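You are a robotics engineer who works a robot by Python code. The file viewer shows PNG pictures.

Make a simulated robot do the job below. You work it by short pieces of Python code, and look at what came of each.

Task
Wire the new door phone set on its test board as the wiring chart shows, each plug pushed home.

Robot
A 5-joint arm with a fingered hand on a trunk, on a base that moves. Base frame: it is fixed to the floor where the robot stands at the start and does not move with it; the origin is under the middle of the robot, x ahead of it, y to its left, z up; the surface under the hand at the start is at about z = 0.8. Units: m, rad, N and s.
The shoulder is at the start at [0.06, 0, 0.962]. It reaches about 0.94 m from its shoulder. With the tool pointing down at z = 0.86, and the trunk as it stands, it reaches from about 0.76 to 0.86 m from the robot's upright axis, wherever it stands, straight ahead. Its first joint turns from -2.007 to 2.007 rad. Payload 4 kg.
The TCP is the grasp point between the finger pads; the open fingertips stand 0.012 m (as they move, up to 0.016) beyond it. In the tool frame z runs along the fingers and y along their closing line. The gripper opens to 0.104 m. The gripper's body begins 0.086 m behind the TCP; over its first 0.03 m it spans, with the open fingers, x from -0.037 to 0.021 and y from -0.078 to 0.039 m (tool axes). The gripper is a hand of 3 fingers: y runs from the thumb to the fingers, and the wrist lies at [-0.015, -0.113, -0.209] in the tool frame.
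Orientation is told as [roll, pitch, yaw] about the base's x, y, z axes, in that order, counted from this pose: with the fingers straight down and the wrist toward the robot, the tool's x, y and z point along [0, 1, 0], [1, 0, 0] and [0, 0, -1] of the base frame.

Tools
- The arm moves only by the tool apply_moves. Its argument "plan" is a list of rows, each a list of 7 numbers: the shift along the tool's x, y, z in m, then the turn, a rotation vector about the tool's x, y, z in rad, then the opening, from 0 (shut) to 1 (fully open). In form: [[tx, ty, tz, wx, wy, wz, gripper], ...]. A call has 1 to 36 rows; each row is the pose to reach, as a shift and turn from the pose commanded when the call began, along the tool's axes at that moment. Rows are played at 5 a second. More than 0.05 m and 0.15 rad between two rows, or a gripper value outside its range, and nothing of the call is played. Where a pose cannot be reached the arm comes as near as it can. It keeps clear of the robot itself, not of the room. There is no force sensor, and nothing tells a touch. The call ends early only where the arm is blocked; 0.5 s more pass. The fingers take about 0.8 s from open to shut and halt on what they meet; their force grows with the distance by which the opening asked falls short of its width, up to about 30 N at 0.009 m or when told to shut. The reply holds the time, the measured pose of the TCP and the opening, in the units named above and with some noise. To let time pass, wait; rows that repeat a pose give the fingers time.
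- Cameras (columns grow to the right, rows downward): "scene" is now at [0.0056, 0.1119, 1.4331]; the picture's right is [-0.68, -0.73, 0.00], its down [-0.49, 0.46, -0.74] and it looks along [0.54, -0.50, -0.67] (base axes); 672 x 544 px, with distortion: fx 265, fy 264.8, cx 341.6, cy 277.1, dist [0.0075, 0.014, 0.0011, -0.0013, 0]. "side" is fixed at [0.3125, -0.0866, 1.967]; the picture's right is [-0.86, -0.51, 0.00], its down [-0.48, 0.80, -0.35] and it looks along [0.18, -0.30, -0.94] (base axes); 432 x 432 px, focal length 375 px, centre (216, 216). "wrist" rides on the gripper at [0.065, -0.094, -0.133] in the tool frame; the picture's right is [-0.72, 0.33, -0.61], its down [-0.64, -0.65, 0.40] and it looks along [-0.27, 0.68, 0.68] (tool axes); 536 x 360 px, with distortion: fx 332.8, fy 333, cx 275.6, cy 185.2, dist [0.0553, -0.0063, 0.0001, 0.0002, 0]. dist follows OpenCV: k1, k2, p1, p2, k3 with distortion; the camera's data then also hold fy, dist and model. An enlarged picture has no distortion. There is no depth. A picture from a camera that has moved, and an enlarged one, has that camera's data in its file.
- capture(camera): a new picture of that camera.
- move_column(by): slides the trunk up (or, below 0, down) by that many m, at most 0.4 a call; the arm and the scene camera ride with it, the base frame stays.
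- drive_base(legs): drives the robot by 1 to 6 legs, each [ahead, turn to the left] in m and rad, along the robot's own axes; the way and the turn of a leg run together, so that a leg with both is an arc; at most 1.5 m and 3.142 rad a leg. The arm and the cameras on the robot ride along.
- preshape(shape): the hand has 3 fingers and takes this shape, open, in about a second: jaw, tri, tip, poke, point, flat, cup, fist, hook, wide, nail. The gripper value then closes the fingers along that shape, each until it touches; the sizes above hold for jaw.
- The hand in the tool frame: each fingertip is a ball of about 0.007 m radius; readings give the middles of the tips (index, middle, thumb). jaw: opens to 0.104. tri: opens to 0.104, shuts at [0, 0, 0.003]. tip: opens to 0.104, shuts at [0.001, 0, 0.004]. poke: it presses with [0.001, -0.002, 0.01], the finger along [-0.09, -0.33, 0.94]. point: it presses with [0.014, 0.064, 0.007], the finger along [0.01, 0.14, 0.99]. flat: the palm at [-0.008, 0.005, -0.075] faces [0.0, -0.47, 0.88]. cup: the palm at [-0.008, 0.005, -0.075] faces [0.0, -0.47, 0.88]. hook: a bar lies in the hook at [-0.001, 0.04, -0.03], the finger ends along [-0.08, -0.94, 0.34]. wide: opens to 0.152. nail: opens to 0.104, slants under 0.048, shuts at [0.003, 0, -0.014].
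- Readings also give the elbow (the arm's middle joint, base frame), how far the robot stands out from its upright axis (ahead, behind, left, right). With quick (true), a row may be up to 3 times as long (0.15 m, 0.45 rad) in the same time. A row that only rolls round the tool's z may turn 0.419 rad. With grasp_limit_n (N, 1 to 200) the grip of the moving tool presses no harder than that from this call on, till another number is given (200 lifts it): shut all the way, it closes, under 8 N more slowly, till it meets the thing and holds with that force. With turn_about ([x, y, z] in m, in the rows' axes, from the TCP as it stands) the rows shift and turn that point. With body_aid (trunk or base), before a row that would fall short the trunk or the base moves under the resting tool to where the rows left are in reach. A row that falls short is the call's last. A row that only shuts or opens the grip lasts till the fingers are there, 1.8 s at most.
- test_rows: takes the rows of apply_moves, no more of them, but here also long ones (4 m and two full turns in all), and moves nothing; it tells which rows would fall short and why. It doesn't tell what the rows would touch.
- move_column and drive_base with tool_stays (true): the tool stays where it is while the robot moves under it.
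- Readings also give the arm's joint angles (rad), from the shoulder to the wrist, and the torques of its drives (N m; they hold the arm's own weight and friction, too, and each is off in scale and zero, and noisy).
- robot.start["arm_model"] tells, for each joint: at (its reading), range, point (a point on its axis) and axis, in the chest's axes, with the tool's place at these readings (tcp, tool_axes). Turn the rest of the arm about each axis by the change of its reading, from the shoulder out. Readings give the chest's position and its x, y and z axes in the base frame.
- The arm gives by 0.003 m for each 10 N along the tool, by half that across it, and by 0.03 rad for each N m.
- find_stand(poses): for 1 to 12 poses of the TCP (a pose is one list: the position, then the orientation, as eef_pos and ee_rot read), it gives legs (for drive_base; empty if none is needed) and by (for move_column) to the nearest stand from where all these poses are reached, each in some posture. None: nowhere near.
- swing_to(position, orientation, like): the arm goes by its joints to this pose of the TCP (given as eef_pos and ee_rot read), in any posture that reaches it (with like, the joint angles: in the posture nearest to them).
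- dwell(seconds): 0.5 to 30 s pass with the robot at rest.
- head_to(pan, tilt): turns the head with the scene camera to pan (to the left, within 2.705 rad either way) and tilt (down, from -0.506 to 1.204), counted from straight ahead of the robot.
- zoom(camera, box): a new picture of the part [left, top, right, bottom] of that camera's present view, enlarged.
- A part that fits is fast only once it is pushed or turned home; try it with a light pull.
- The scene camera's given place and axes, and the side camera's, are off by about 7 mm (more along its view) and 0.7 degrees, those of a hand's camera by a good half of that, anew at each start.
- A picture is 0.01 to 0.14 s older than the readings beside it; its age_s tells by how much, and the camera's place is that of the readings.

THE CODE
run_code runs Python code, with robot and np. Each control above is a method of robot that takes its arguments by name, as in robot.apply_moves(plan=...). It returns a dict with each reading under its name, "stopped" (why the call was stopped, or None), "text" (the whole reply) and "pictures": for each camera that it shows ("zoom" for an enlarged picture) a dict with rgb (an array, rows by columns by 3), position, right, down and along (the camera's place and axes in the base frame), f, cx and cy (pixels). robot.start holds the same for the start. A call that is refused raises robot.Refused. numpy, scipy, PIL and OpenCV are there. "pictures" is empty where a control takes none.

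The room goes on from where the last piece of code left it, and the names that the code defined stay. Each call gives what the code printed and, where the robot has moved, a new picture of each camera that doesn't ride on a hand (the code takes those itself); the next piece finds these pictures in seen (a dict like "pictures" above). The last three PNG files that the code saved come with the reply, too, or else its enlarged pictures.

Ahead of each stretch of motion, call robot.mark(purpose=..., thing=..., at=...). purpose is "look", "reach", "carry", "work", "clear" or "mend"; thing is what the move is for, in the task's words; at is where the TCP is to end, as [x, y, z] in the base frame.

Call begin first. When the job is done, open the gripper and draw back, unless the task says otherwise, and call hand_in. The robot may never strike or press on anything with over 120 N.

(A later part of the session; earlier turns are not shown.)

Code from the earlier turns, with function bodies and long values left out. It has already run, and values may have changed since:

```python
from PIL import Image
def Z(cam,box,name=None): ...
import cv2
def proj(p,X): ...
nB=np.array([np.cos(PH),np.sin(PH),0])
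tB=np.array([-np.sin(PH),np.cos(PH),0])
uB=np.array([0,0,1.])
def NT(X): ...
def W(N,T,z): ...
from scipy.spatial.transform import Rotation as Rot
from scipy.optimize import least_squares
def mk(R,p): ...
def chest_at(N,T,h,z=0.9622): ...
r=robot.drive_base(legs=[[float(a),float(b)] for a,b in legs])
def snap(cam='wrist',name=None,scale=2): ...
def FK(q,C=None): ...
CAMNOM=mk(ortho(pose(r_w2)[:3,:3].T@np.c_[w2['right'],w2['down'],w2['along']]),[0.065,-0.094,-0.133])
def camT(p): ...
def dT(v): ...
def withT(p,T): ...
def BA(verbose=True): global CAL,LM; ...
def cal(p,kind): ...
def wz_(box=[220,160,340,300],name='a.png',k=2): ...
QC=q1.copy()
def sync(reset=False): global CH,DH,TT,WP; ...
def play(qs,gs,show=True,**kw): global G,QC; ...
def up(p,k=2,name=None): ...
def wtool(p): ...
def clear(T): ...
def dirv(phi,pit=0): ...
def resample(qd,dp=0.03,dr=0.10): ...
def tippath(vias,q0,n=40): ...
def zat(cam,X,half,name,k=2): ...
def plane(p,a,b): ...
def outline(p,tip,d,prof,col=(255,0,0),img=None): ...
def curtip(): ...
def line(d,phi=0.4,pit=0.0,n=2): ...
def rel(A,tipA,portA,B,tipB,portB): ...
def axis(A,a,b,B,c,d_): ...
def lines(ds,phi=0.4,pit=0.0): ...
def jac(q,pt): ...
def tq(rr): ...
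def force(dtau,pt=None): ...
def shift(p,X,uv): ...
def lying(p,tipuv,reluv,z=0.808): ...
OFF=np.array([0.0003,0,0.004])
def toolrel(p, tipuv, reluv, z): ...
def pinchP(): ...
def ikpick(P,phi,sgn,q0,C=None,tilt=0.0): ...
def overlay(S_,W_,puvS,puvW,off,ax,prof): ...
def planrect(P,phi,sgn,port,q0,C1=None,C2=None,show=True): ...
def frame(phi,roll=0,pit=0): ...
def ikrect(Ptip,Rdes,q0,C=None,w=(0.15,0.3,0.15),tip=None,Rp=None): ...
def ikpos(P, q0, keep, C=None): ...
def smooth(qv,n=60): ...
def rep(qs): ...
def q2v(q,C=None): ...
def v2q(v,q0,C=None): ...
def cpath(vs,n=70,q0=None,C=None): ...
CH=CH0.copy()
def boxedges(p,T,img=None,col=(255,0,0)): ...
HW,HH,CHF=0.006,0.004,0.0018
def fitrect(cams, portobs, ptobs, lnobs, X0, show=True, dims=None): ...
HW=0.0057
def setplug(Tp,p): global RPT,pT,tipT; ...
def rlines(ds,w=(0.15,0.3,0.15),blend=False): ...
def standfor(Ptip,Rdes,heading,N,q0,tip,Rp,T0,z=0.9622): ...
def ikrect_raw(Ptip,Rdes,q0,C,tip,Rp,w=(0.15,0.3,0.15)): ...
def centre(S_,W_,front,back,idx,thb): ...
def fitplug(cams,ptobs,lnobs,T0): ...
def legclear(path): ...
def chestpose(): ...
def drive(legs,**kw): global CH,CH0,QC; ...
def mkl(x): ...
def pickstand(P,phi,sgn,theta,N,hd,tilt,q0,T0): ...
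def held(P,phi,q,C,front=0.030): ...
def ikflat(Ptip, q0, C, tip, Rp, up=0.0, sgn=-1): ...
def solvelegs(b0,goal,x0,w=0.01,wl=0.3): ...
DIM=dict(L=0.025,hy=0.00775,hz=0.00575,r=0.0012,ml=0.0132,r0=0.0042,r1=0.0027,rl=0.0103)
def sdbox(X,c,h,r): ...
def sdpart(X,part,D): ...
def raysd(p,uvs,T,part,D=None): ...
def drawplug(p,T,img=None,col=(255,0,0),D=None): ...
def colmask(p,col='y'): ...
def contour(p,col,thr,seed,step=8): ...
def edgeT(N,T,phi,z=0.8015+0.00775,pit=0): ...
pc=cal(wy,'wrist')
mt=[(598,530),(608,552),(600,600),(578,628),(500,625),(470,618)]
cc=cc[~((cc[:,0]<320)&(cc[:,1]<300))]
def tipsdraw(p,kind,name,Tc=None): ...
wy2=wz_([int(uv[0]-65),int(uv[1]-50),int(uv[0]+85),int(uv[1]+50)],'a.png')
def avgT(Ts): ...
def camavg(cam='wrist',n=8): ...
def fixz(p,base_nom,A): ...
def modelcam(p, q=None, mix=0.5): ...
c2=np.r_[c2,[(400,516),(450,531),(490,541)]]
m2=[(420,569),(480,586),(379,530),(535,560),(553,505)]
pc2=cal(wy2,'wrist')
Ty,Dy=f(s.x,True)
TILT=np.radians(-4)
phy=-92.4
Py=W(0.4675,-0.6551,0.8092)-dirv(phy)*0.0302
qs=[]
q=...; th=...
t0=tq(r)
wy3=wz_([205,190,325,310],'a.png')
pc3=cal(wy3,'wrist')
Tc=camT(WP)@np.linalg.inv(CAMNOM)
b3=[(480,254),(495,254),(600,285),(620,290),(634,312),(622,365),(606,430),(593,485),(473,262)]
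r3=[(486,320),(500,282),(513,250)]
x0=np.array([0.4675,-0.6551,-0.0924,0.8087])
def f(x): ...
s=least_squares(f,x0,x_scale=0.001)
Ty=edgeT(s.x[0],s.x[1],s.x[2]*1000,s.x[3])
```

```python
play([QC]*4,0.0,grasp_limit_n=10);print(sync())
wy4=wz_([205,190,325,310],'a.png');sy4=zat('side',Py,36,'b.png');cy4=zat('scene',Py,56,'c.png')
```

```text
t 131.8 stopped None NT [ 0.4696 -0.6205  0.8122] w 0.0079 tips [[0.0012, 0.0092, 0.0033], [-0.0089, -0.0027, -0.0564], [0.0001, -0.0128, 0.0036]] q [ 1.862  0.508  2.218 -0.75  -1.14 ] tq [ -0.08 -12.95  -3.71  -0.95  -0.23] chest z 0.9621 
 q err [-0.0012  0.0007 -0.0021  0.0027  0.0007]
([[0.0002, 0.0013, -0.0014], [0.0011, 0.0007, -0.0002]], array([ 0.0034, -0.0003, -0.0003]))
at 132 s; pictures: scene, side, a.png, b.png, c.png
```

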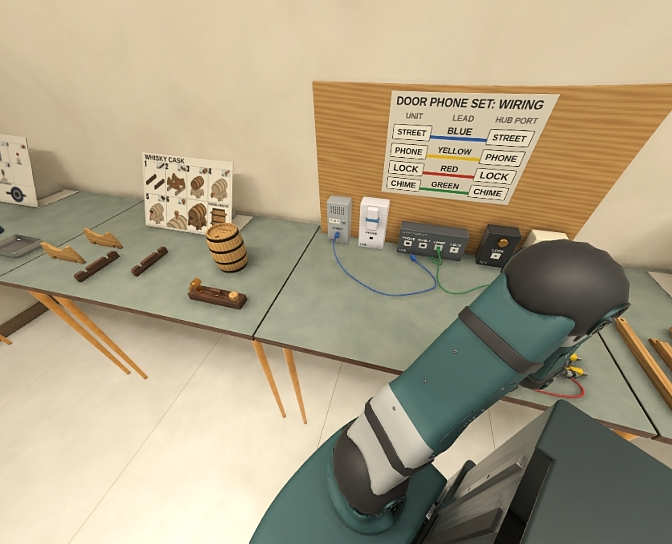

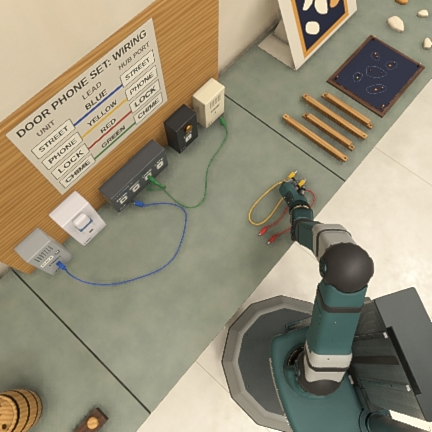

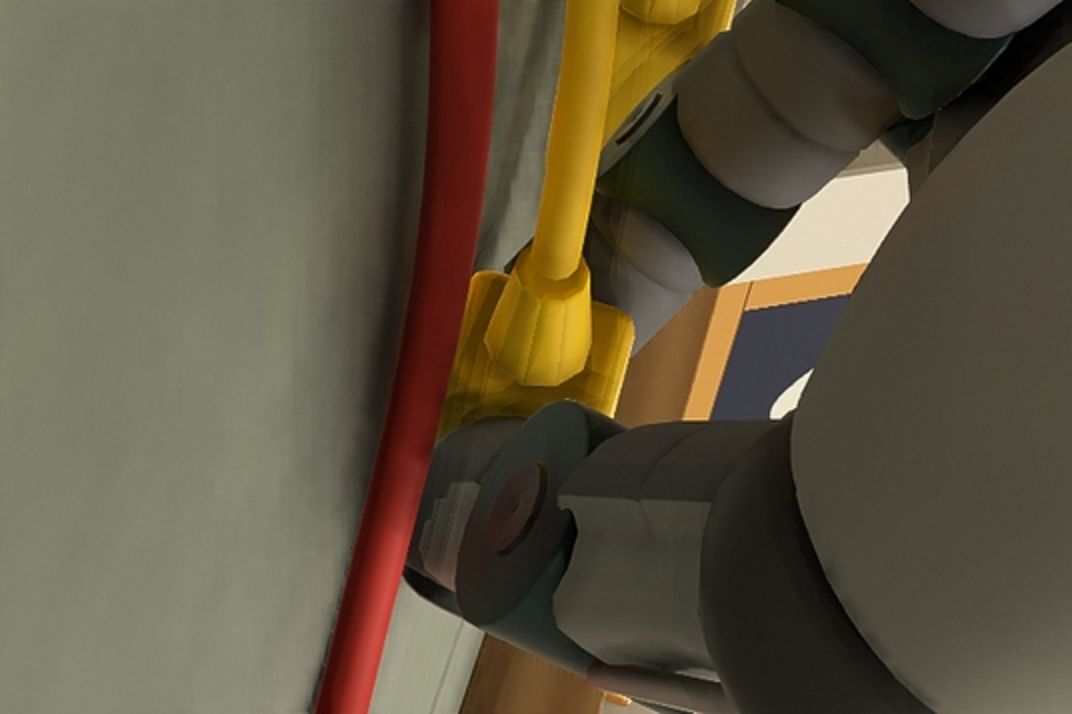

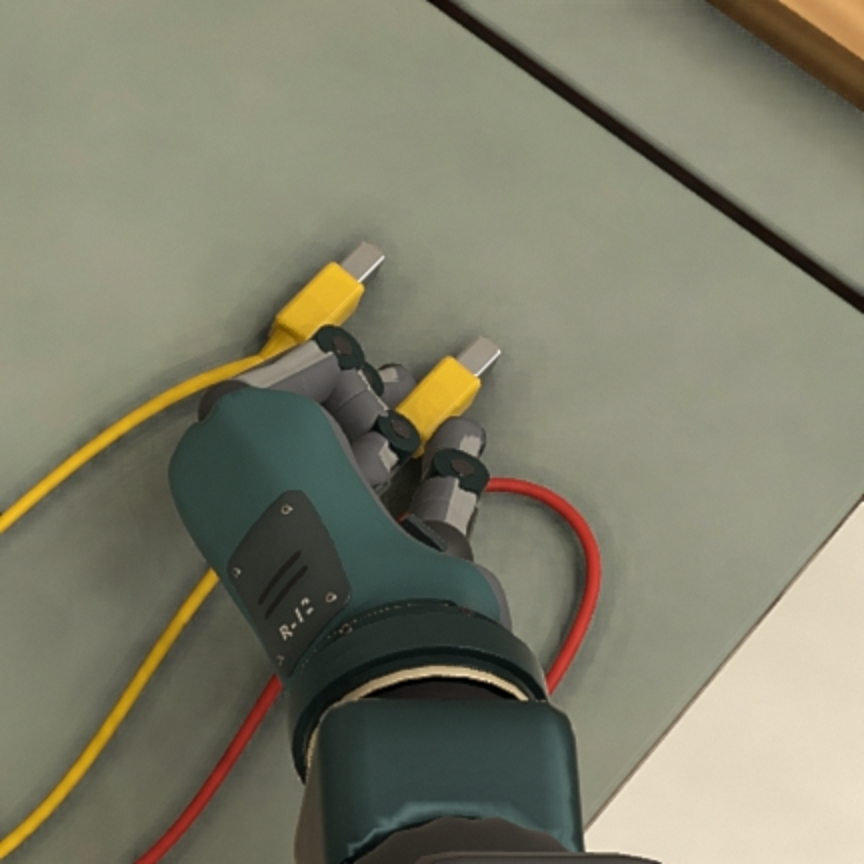

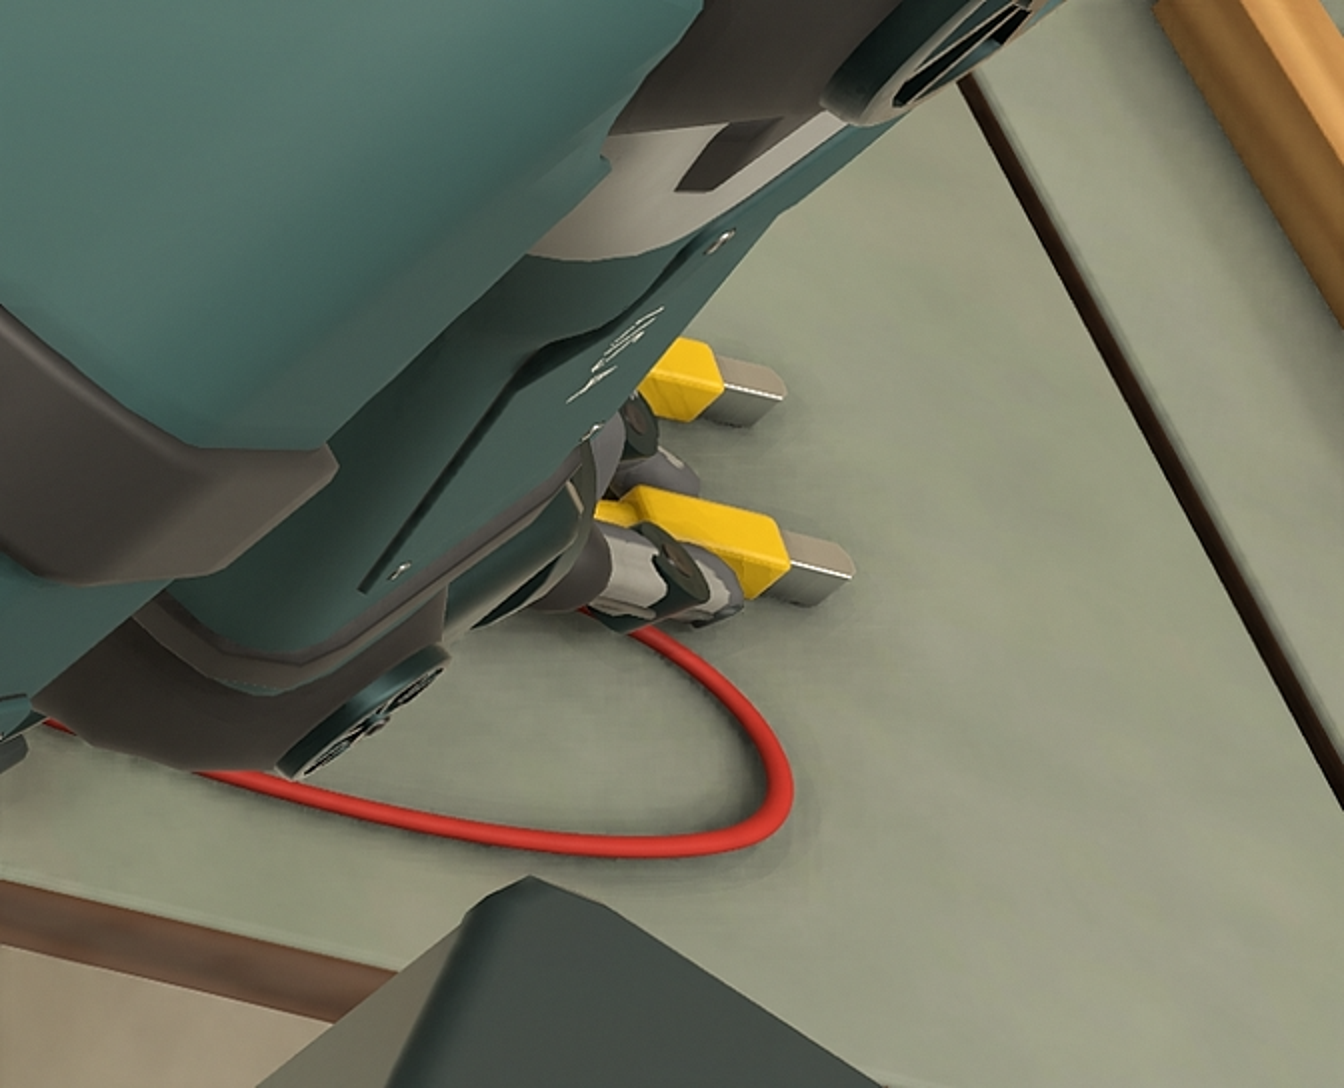

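```python
pc4=cal(wy4,'wrist');Tc=camT(WP)@np.linalg.inv(CAMNOM)
b4=[(478,271),(497,271),(602,302),(622,308),(634,332),(625,375),(616,412),(471,278)]
r4=[(486,340),(497,305),(511,270)]
x0=np.r_[s.x[0]-0.002,s.x[1],-0.0924,s.x[3]]
def f(x): 
    T=edgeT(x[0],x[1],x[2]*1000,x[3]);return np.r_[np.r_[raysd(pc4,b4,T,'body'),raysd(pc4,r4,T,'rel')]*1e4/1.5,(x-x0)/[0.002,0.0005,0.0005,0.0005]]
s4=least_squares(f,x0,x_scale=0.001);print(s4.x,s4.fun.round(1));Ty=edgeT(s4.x[0],s4.x[1],s4.x[2]*1000,s4.x[3])
PinT=np.linalg.inv(Tc)@Ty;print(PinT)
tipT=PinT[:3,3].copy();RPT=PinT[:3,:3].copy();pT=RPT[:,0].copy();PinT0=PinT.copy()
def flatstand(port,Nb,hd,up_,sgn,T0,dn=0.004):
    Pt=LM[port].copy();Pt[2]=0.8515;Pt=Pt+dn*nB;qi=np.array([np.radians(hd+(33 if sgn<0 else -33)),1.0,1.1,0.1])
    def f(x): return [ikflat(Pt,qi,chest_at(Nb,x[0],hd),tipT,RPT,up_,sgn)[1][2]]
    s=least_squares(f,[T0],diff_step=1e-3);C2=chest_at(Nb,s.x[0],hd);q,err,e=ikflat(Pt,qi,C2,tipT,RPT,up_,sgn)
    print(port,'up',up_,'T',s.x.round(3),q.round(2),err.round(1),round(e,4),clear(FK(q,C2)),'leg',round(legclear(np.array([[Nb,s.x[0]]])),3));return s.x[0],q,C2
Tu,qu,Cu=flatstand('uP',0.085,70,-1.5,-1,0.3)
flatstand('hP',0.085,70,-1.5,-1,0.2)
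b0=chestpose();L,path=solvelegs(b0,np.array([0.085,Tu,np.radians(70)]),[[0.16,0.8],[0.2,0],[0.16,-0.5]])
v0=q2v(QC);v1=v0.copy();v1[2]+=0.03
sh=(CH@np.r_[0.06,0,0,1])[:3];a=57.6-100.3
v2=v0.copy();v2[:3]=sh+dirv(a)*0.51;v2[2]=0.90;v2[3]+=0.12
qd=cpath([v1,v2]);qs=resample(qd,0.022,0.1);rep(qs);print(qs[-1])
print(np.array([NT(FK(qs[-1],chest_at(b[0],b[1],np.degrees(b[2])))[:3,3]) for b in path[::4]]).round(3).tolist())
```

```text
[ 0.4649 -0.6522 -0.0924  0.8081] [ 1.  -0.5 -0.3 -0.2 -0.1  0.6  0.5  1.2 -0.6 -0.4 -0.   0.   0.3  0.1  0.7]
[[-0.5489 -0.8338 -0.0587 -0.0155]
 [ 0.0013  0.0693 -0.9976 -0.0025]
 [ 0.8359 -0.5476 -0.037   0.0284]
 [ 0.      0.      0.      1.    ]]
uP up -1.5 T [0.306] [ 1.71  0.97  1.16  0.11 -3.  ] [ 2.4 -2.3  0. ] 0.0 (np.float64(0.0038), 4, np.float64(0.0085), 1) leg 0.034
hP up -1.5 T [0.167] [ 1.71  0.98  1.14  0.12 -3.  ] [ 2.4 -2.3  0. ] 0.0 (np.float64(0.0038), 4, np.float64(0.0173), 0) leg 0.031
legs [[0.164, 0.714], [0.206, 0.055], [0.165, -0.554]] end [0.085 0.306 1.222] N range 0.067 0.112 legclear 0.034 head [ 60.4 101.7]
9 rows; min table 0.0093 min board 0.3266
[[0.469, -0.621, 0.823], [0.472, -0.6, 0.877], [0.48, -0.537, 0.901], [0.483, -0.509, 0.903]]
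[ 1.697   0.0814  2.3775 -0.3642 -1.1407]
[[0.502, -0.48, 0.904], [0.564, -0.356, 0.904], [0.601, -0.222, 0.904], [0.613, -0.084, 0.904], [0.604, 0.017, 0.904], [0.594, 0.078, 0.904], [0.583, 0.14, 0.904], [0.572, 0.201, 0.904], [0.569, 0.194, 0.904], [0.565, 0.164, 0.904], [0.557, 0.135, 0.904], [0.545, 0.107, 0.904]]
at 132 s; pictures: none, as the robot has not moved
```

```python
v2[:3]=sh+dirv(a)*0.495;v2[2]=0.895
qd=cpath([v1,v2]);qs=resample(qd,0.02,0.1)
robot.mark(purpose='carry',thing='yellow plug to the PHONE unit',at=(LM['uP']-0.04*nB).tolist())
play(qs,0.0);print(sync())
wy5=wz_([205,190,325,310],'a.png');sy5=zat('side',W(0.5,-0.5,0.82),72,'b.png')
```

```text
t 134.3 stopped None NT [ 0.4728 -0.5015  0.8962] w 0.0079 tips [[0.0012, 0.0092, 0.0033], [-0.0084, -0.0023, -0.0586], [0.0001, -0.0128, 0.0036]] q [ 1.695  0.061  2.429 -0.398 -1.14 ] tq [-0.96 -7.24 -5.17 -0.79 -0.16] chest z 0.9621 
 q err [-0.0003  0.0045  0.0005 -0.0077  0.0007]
([[-0.0004, -0.0019, -0.0008], [0.0004, -0.0025, -0.0022]], array([-0.0013, -0.0046, -0.0035]))
at 134 s; pictures: scene, side, a.png, b.png
```

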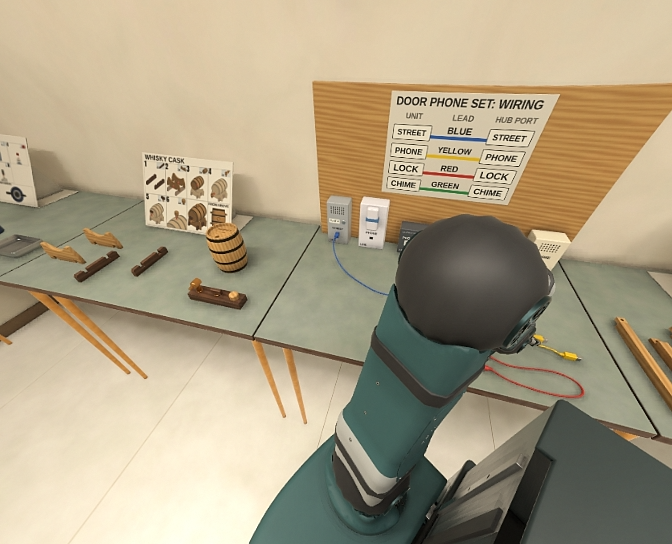

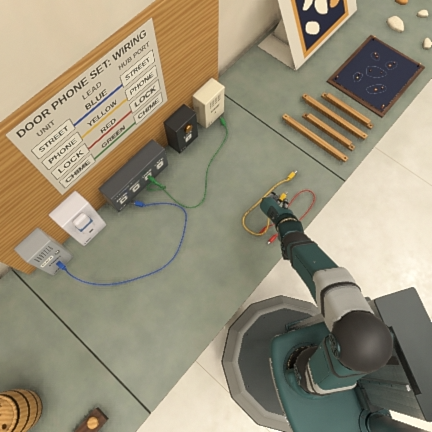

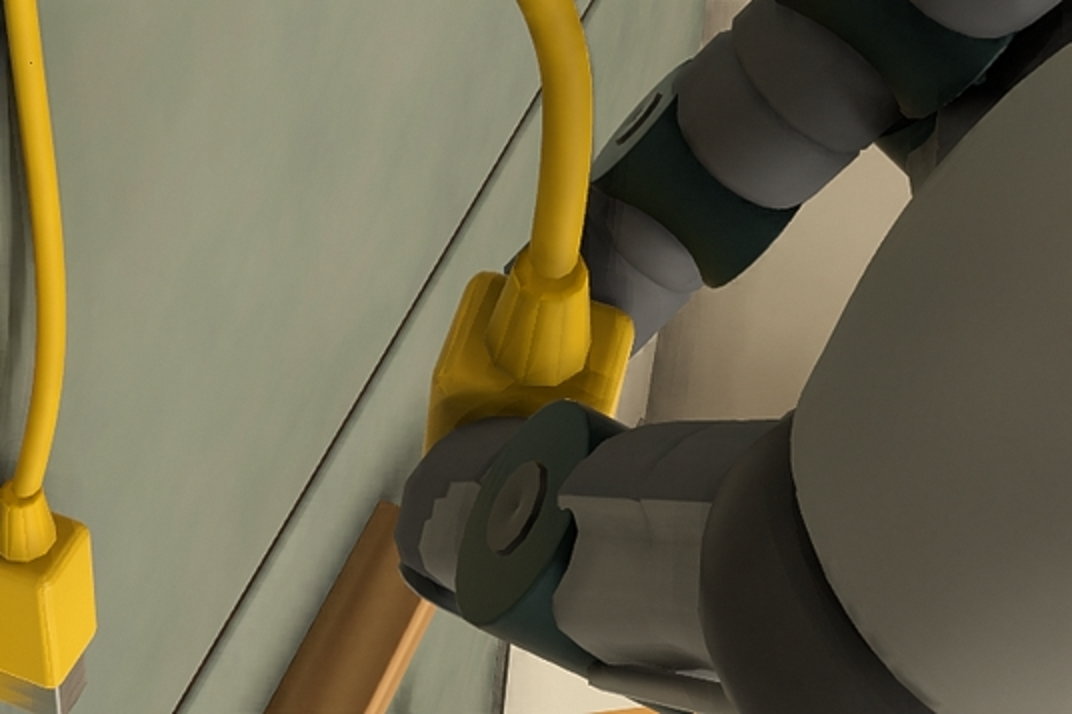

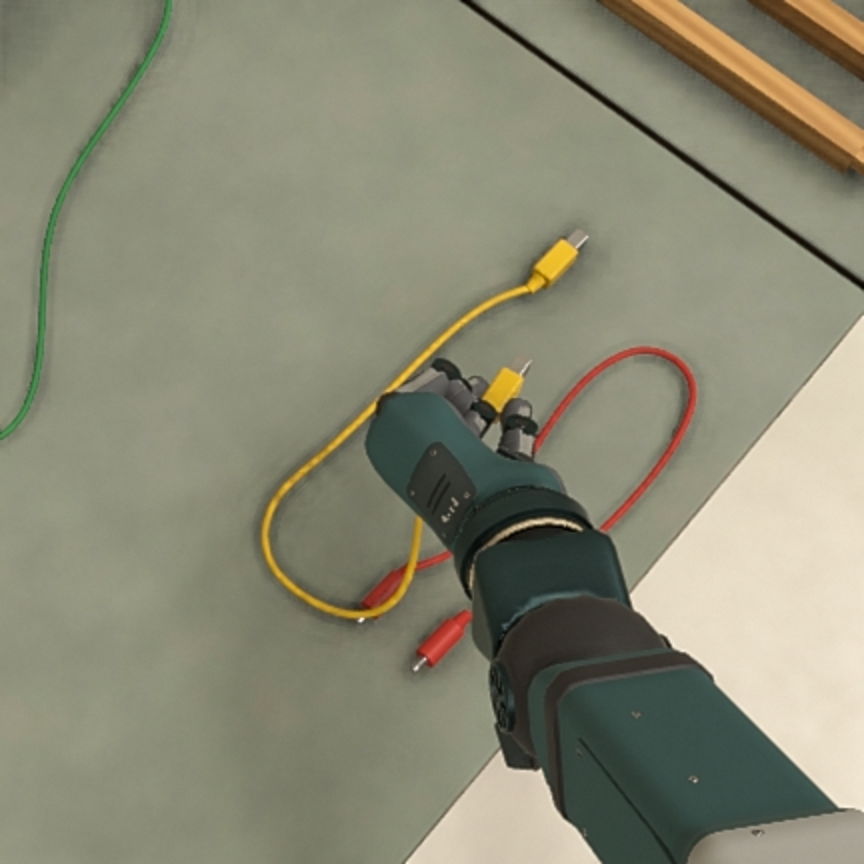

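```python
L,path=solvelegs(chestpose(),np.array([0.085,Tu,np.radians(70)]),[[0.16,0.8],[0.2,0],[0.16,-0.5]])
drive(L)
wy6=wz_([205,190,325,310],'a.png');snap('side','b.png',2)
```

```text
legs [[0.164, 0.714], [0.206, 0.055], [0.165, -0.554]] end [0.085 0.306 1.222] N range 0.067 0.112 legclear 0.034 head [ 60.4 101.7]
t 139.7 stopped None NT [0.5328 0.1117 0.8975] w 0.0079 tips [[0.0012, 0.0092, 0.0033], [-0.0084, -0.0023, -0.0586], [0.001, -0.0128, 0.0029]] q [ 1.695  0.059  2.428 -0.396 -1.14 ] tq [-0.3  -7.59 -5.07 -0.83 -0.16] chest z 0.9626 base [0.0829 0.3062] 69.4 q-QC [-0.0003  0.0025 -0.0005 -0.0057  0.0007]
([[0.0021, -0.0006, -0.0025], [0.0011, -0.0016, -0.0014]], array([ 0.    , -0.0025, -0.0029]))
at 140 s; pictures: scene, side, a.png, b.png
```

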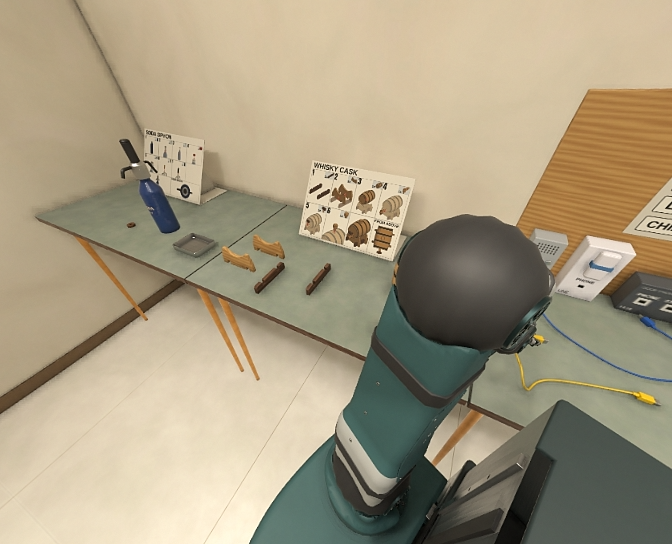

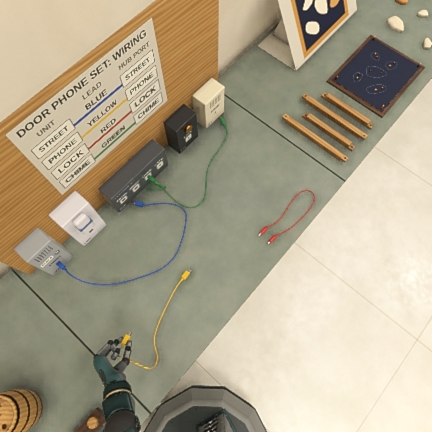

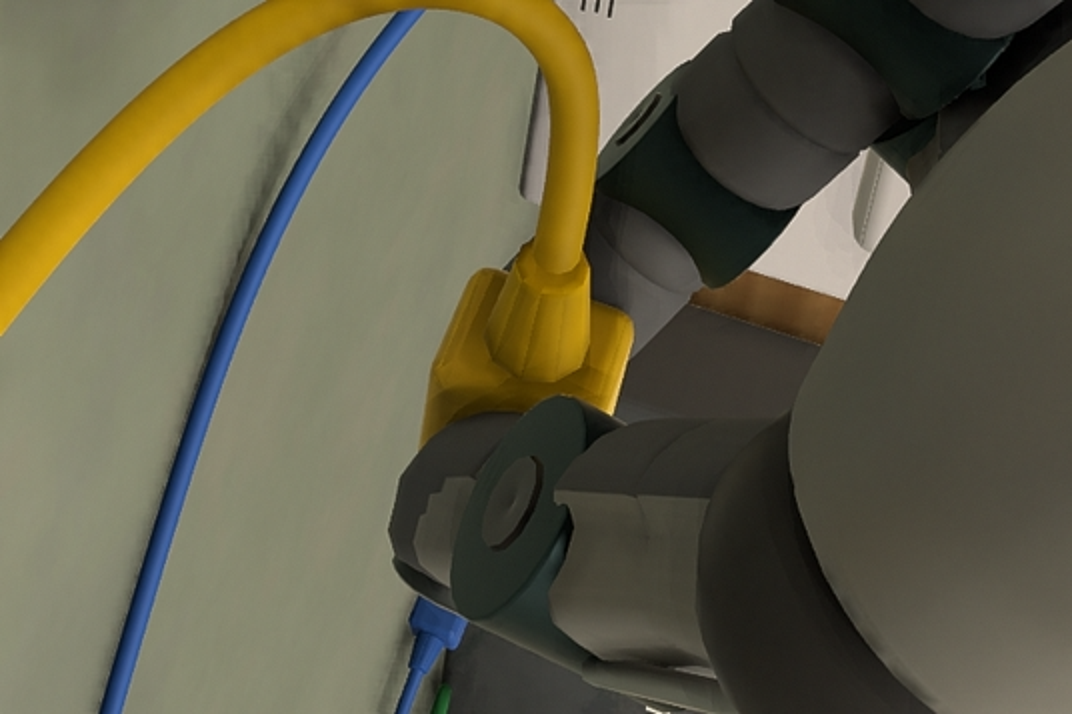

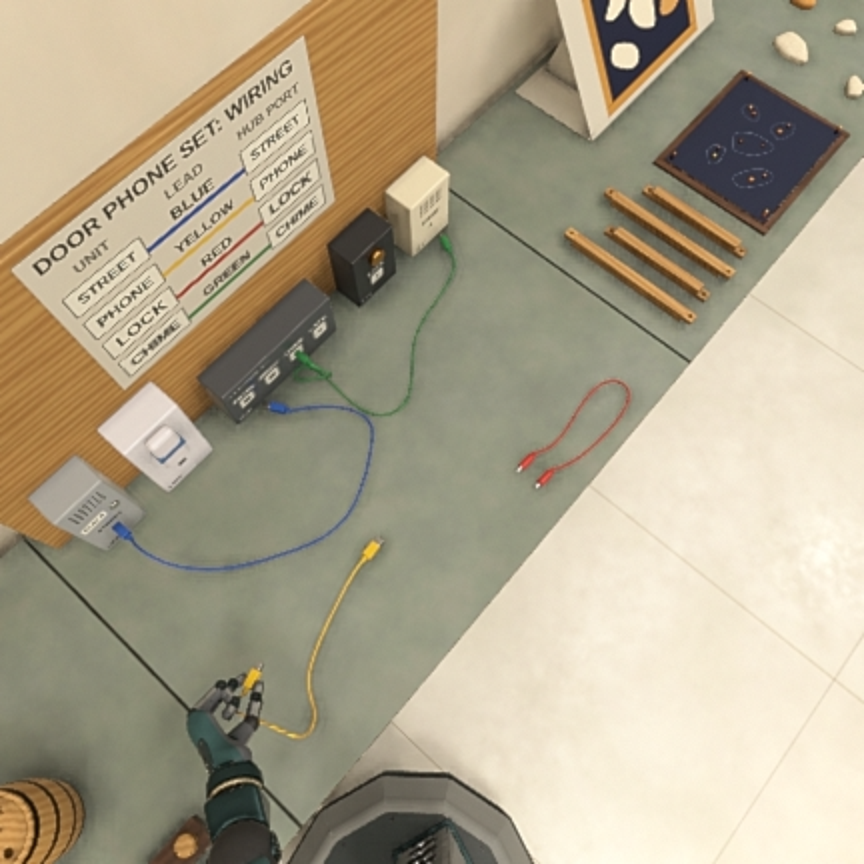

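```python
Pp=LM['uP'].copy();Pp[2]=0.8515
qso,err,e=ikflat(Pp-0.025*nB+0.013*tB+0.003*uB,qu,None,tipT,RPT,-2.0,-1);print(qso,err,e,clear(FK(qso)))
v0=q2v(QC);v3=q2v(qso)
v2=v3.copy();v2[:3]+=-dirv(-30)*0.05+uB*0.018;v2[4]+=0.12
v1=0.5*(v0+v2);v1[2]=0.905
qd=cpath([v1,v2,v3]);qs=resample(qd,0.026,0.11);rep(qs)
play(qs,0.0);print(sync())
snap('wrist','c.png',2);wz1=wz_([195,195,325,335],'a.png');sz1=zat('side',Pp-0.02*nB,36,'b.png')
```

```text
[ 1.7017  0.8562  1.355   0.0351 -2.995 ] [ 2.6112 -1.8317 -0.3246] 2.220446049250313e-16 (np.float64(0.0078), 4, np.float64(0.0302), 1)
19 rows; min table 0.0078 min board 0.0302
[[0.54, 0.109, 0.899], [0.572, 0.093, 0.904], [0.616, 0.071, 0.906], [0.665, 0.046, 0.904], [0.707, 0.025, 0.89], [0.758, -0.002, 0.868], [0.799, -0.026, 0.851], [0.799, -0.026, 0.851]]
t 144.1 stopped None NT [ 0.7996 -0.0258  0.8514] w 0.0077 tips [[0.0012, 0.0092, 0.0033], [-0.0084, -0.0023, -0.0586], [0.0001, -0.012, 0.0036]] q [ 1.702  0.86   1.347  0.04  -2.988] tq [ -0.55 -19.38  -6.08  -0.85  -0.25] chest z 0.9626 
 q err [ 0.0003  0.0038 -0.008   0.0049  0.007 ]
([[0.003, -0.0009, 0.0001], [0.0025, -0.001, -0.0018]], array([ 0.0044, -0.004 , -0.0037]))
at 144 s; pictures: scene, side, c.png, a.png, b.png
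```

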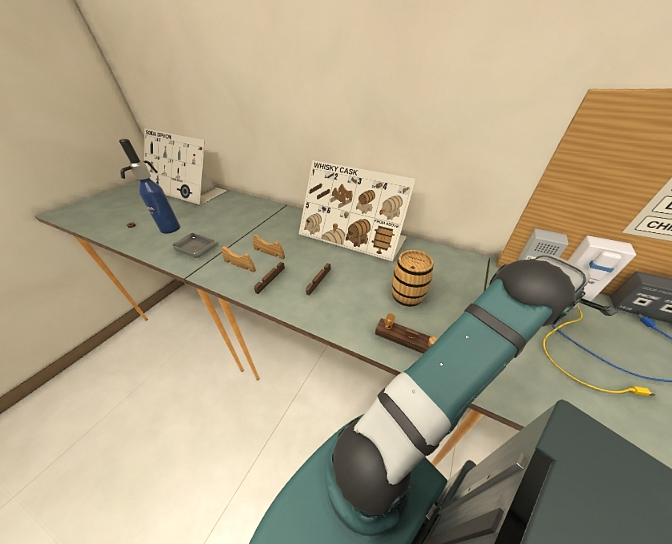

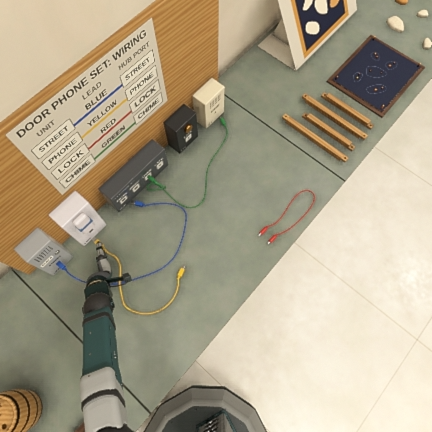

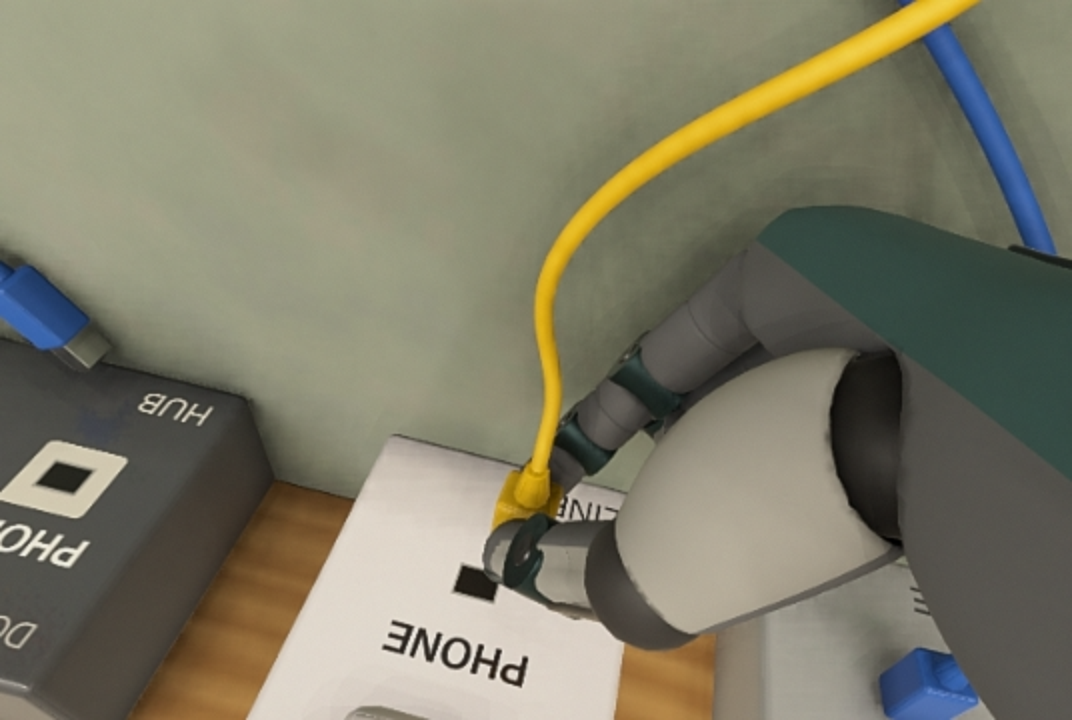

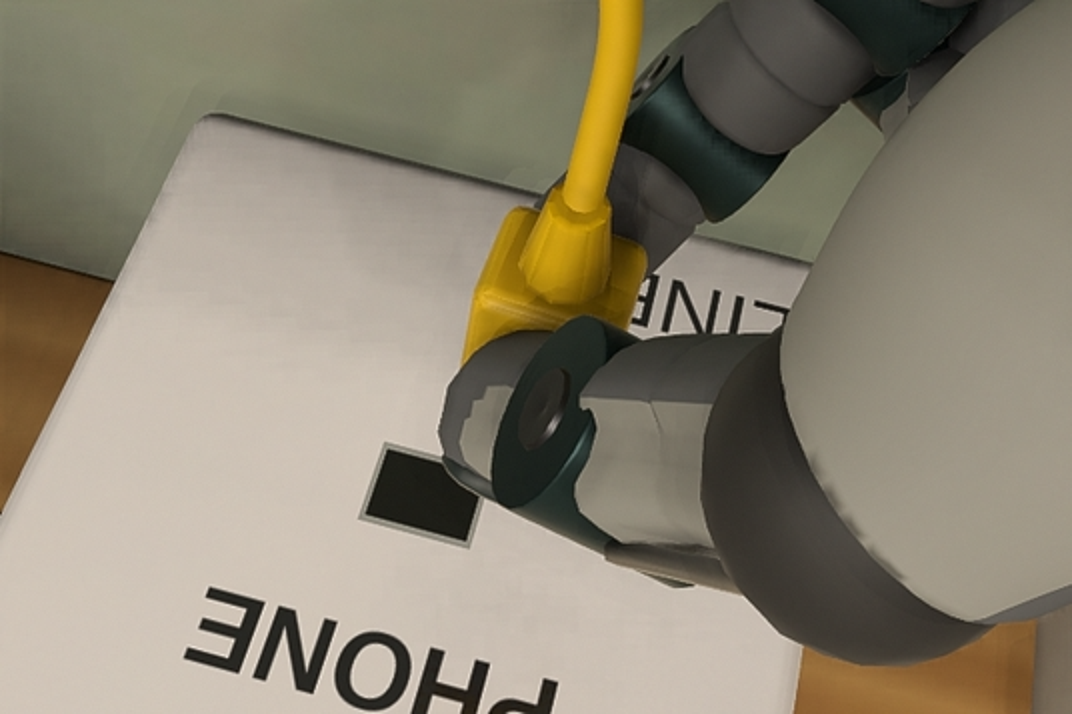

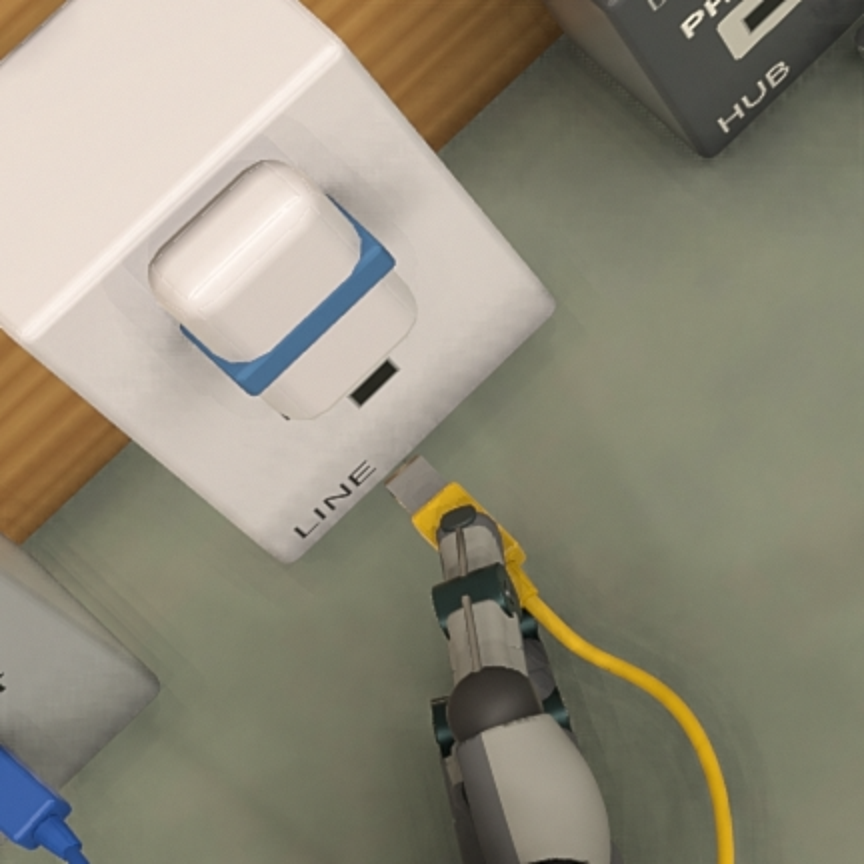

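```python
def crop(p,box,k,name=None):
    l,t,r_,b=box;q=dict(p);q['rgb']=cv2.resize(p['rgb'][t:b,l:r_],None,fx=k,fy=k,interpolation=cv2.INTER_CUBIC);q['f']=p['f']*k;q['cx']=(p['cx']-l)*k;q['cy']=(p['cy']-t)*k
    if name: Image.fromarray(q['rgb']).save(name)
    return q
def zavg(cam,box,n=4):
    ps=[Z(cam,box) for _ in range(n)];q=dict(ps[0]);q['rgb']=np.mean([p['rgb'] for p in ps],0).round().astype(np.uint8);return q
wA=up(zavg('wrist',[232,220,322,310]),3);print(wA['rgb'].shape)
wA=crop(wA,[230,0,1300,1070],1,'a.png')
sA=crop(sz1,[330,340,570,640],4,'b.png')
```

```text
(1071, 1608, 3)
at 144 s; pictures: a.png, b.png
```

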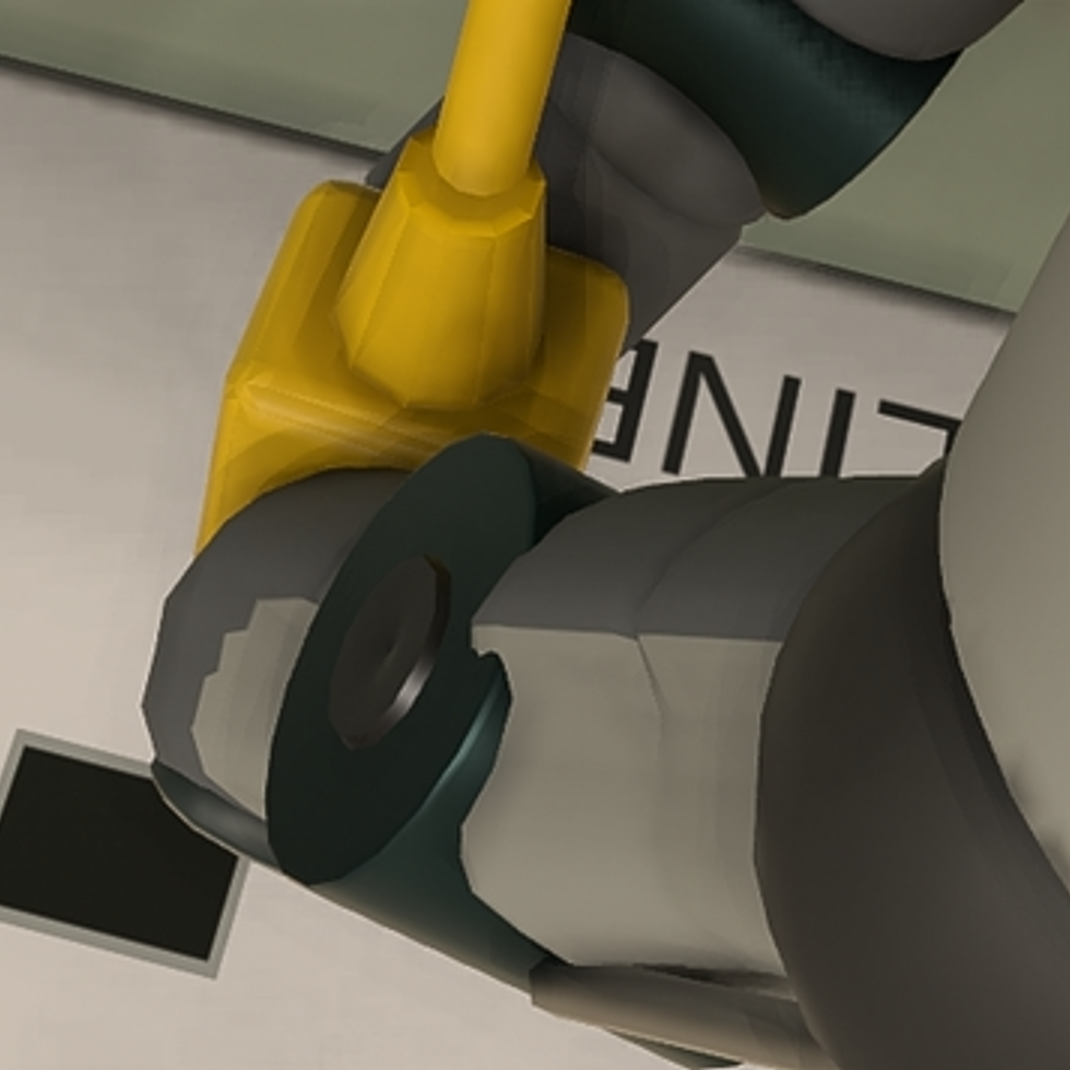

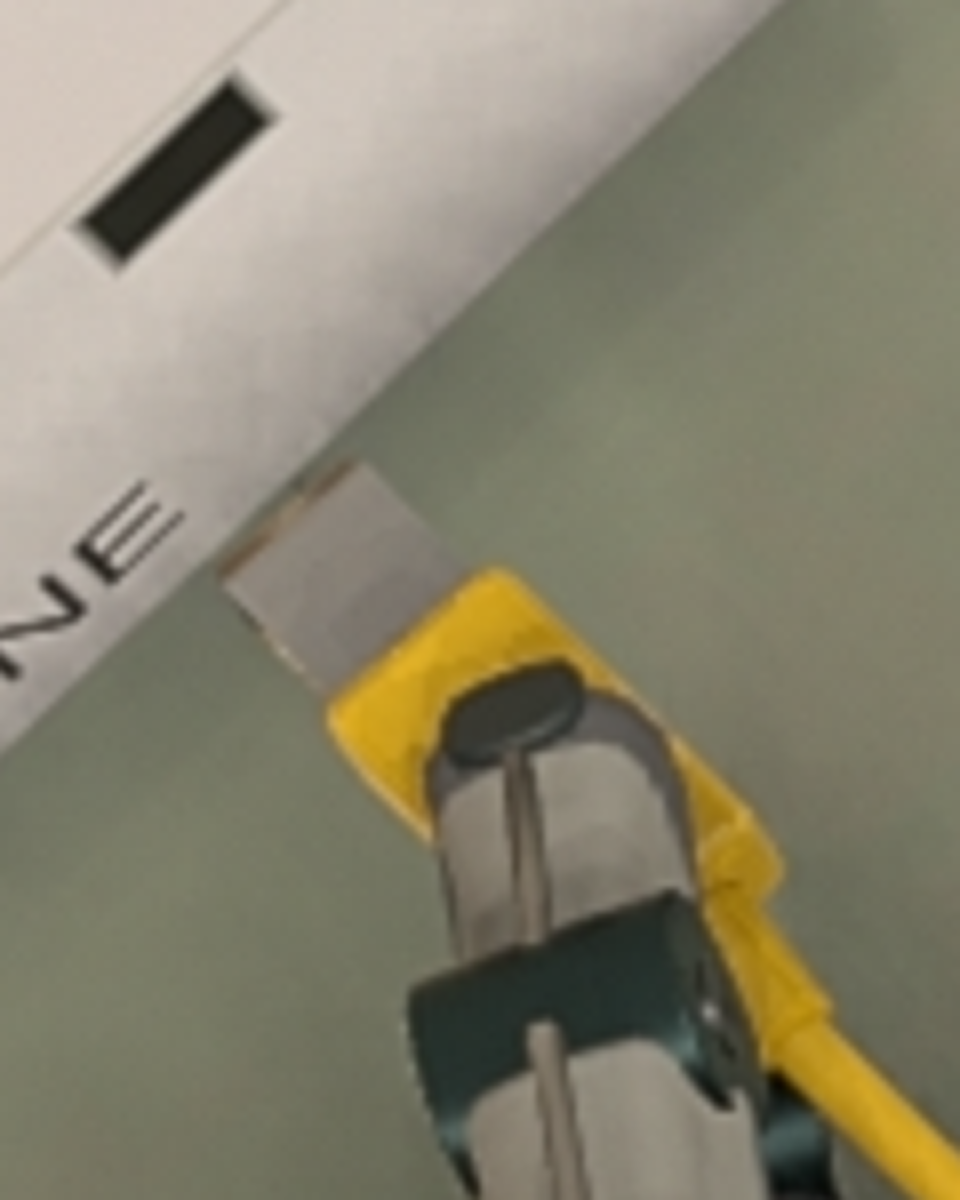

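```python
PW,PHh=0.00645,0.0045
def fitflat(cams,obs,ports,X0,Tp0,sig=(0.001,1.5,2.0,3.0),show=True,corn=()):
    # cams: calibrated pictures; groups: same index in `cams[i][1]` share an offset; obs: (cam,part,uvs,sigma_m); ports: (cam,[TR,BR,BL,TL])
    F0=frame(0.4);ng=max(g for _,g in cams)
    def un(x):
        cs=[c if g==0 else withT(c,camT(c)@dT(np.r_[x[7+2*g:9+2*g],0,0,0,0])) for c,g in cams]
        T=Tp0@mk(np.eye(3),[-0.03,0,0])@dT(x[3:9])@mk(np.eye(3),[0.03,0,0]);return x[:3],T,cs
    def f(x):
        c,T,cs=un(x);e=[]
        for i,po in ports:
            d=np.linalg.norm(c-cs[i]['position']);sg=5e-5 if cams[i][1]==0 else 1.5e-4
            for uv,(a,b) in zip(po,[(-1,1),(-1,-1),(1,-1),(1,1)]):
                if uv is not None: e+=list((proj(cs[i],c+F0@[0,a*PW,b*PHh])-uv)*d/cs[i]['f']/max(sg,1e-4))
        for i,part,uvs,sg in obs: e+=list(raysd(cs[i],uvs,T,part)/sg)
        for i,X,uv,sg in corn:
            Y=(T@np.r_[X,1])[:3];e+=list((proj(cs[i],Y)-uv)*np.linalg.norm(Y-cs[i]['position'])/cs[i]['f']/sg)
        e+=list(x[3:6]/sig[0])+list(x[6:9]/np.radians([sig[2],sig[1],sig[3]]))+list(x[9:]/0.003)+list((c-X0)/0.004)
        return np.array(e)
    s=least_squares(f,np.r_[X0,np.zeros(6+2*ng)],x_scale=0.001);c,T,cs=un(s.x)
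    cov=np.linalg.inv(s.jac.T@s.jac);g=lambda x:F0.T@(un(x)[0]-un(x)[1][:3,3]);J=np.array([(g(s.x+1e-6*v)-g(s.x))/1e-6 for v in np.eye(len(s.x))]).T
    d=g(s.x);print('port',NT(c),'rms',np.sqrt(np.mean(s.fun**2)).round(2),'max',np.abs(s.fun).max().round(1),np.abs(s.fun).argmax(),'shift in hand mm/deg',(s.x[3:6]*1000).round(1),np.degrees(s.x[6:9]).round(1),'cam off',(s.x[9:]*1000).round(1))
    print('port-tip mm',(d*1000).round(2),'+-',(1000*np.sqrt(np.diag(J@cov@J.T))).round(2),'roll,pitch(down+),yaw',np.degrees(Rot.from_matrix(F0.T@T[:3,:3]).as_rotvec()).round(1),'+-',np.degrees(np.sqrt(np.diag(cov)[6:9])).round(1))
    if show:
        for cam,nm in list(zip(cs,('a.png','b.png','c.png'))):
            img=drawplug(cam,T);P=np.array([proj(cam,c+F0@[0,a*PW,b*PHh]) for a,b in [(-1,1),(-1,-1),(1,-1),(1,1)]])
            cv2.polylines(img,[np.round((P-0.5)*16).astype(np.int32)],True,(0,255,0),1,cv2.LINE_AA,4);Image.fromarray(img).save(nm)
    return d,T,c
def handT(): return camT(WP)@np.linalg.inv(CAMNOM)
cams=[(cal(wA,'wrist'),0),(cal(sA,'side'),1),(cal(wz1,'wrist'),0)]
obs=[(0,'body',[(330,181),(350,184),(372,190),(560,250),(590,259),(615,273),(628,295),(629,315),(620,355),(605,405),(588,460),(305,199),(290,228),(260,298),(235,360),(225,385),(218,430),(208,490),(198,545)],1.2e-4),
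(0,'rel',[(338,305),(360,245),(385,185),(400,150),(546,200),(546,240),(413,136)],2e-4),
(1,'metal',[(400,500),(450,555),(250,620),(300,678)],2.5e-4),
(1,'body',[(350,690),(400,645),(450,600),(480,573),(497,567),(520,585),(560,630),(600,670),(700,768),(750,820),(780,858),(783,875),(770,898),(328,715),(345,752),(385,800),(420,838)],2.5e-4)]
corn=[(1,(-CHF,-HW,HH),(360,462),3e-4),(1,(-CHF,HW,HH),(220,578),3e-4)]
ports=[(2,[(365,514),(388,450),None,(466,541)]),(0,[None,(28,745),None,(208,961)]),(1,[(232,78),(272,117),(121,262),(82,226)])]
print(NT((handT()@PinT0)[:3,2]))
d,Tp,cport=fitflat(cams,obs,ports,Pp,handT()@PinT0,corn=corn)
```

```text
[-0.0353 -0.0504  0.9981]
port [ 0.8569 -0.0411  0.8523] rms 0.82 max 3.2 17 shift in hand mm/deg [-1.2 -0.1  1.1] [ 1.4 -1.  -1.6] cam off [-1.3  0.4]
port-tip mm [ 25.79 -11.59  -5.86] +- [0.21 0.11 0.6 ] roll,pitch(down+),yaw [ 4.3 -3.  -2.1] +- [0.4 0.9 0.2]
at 144 s; pictures: a.png, b.png, c.png
```

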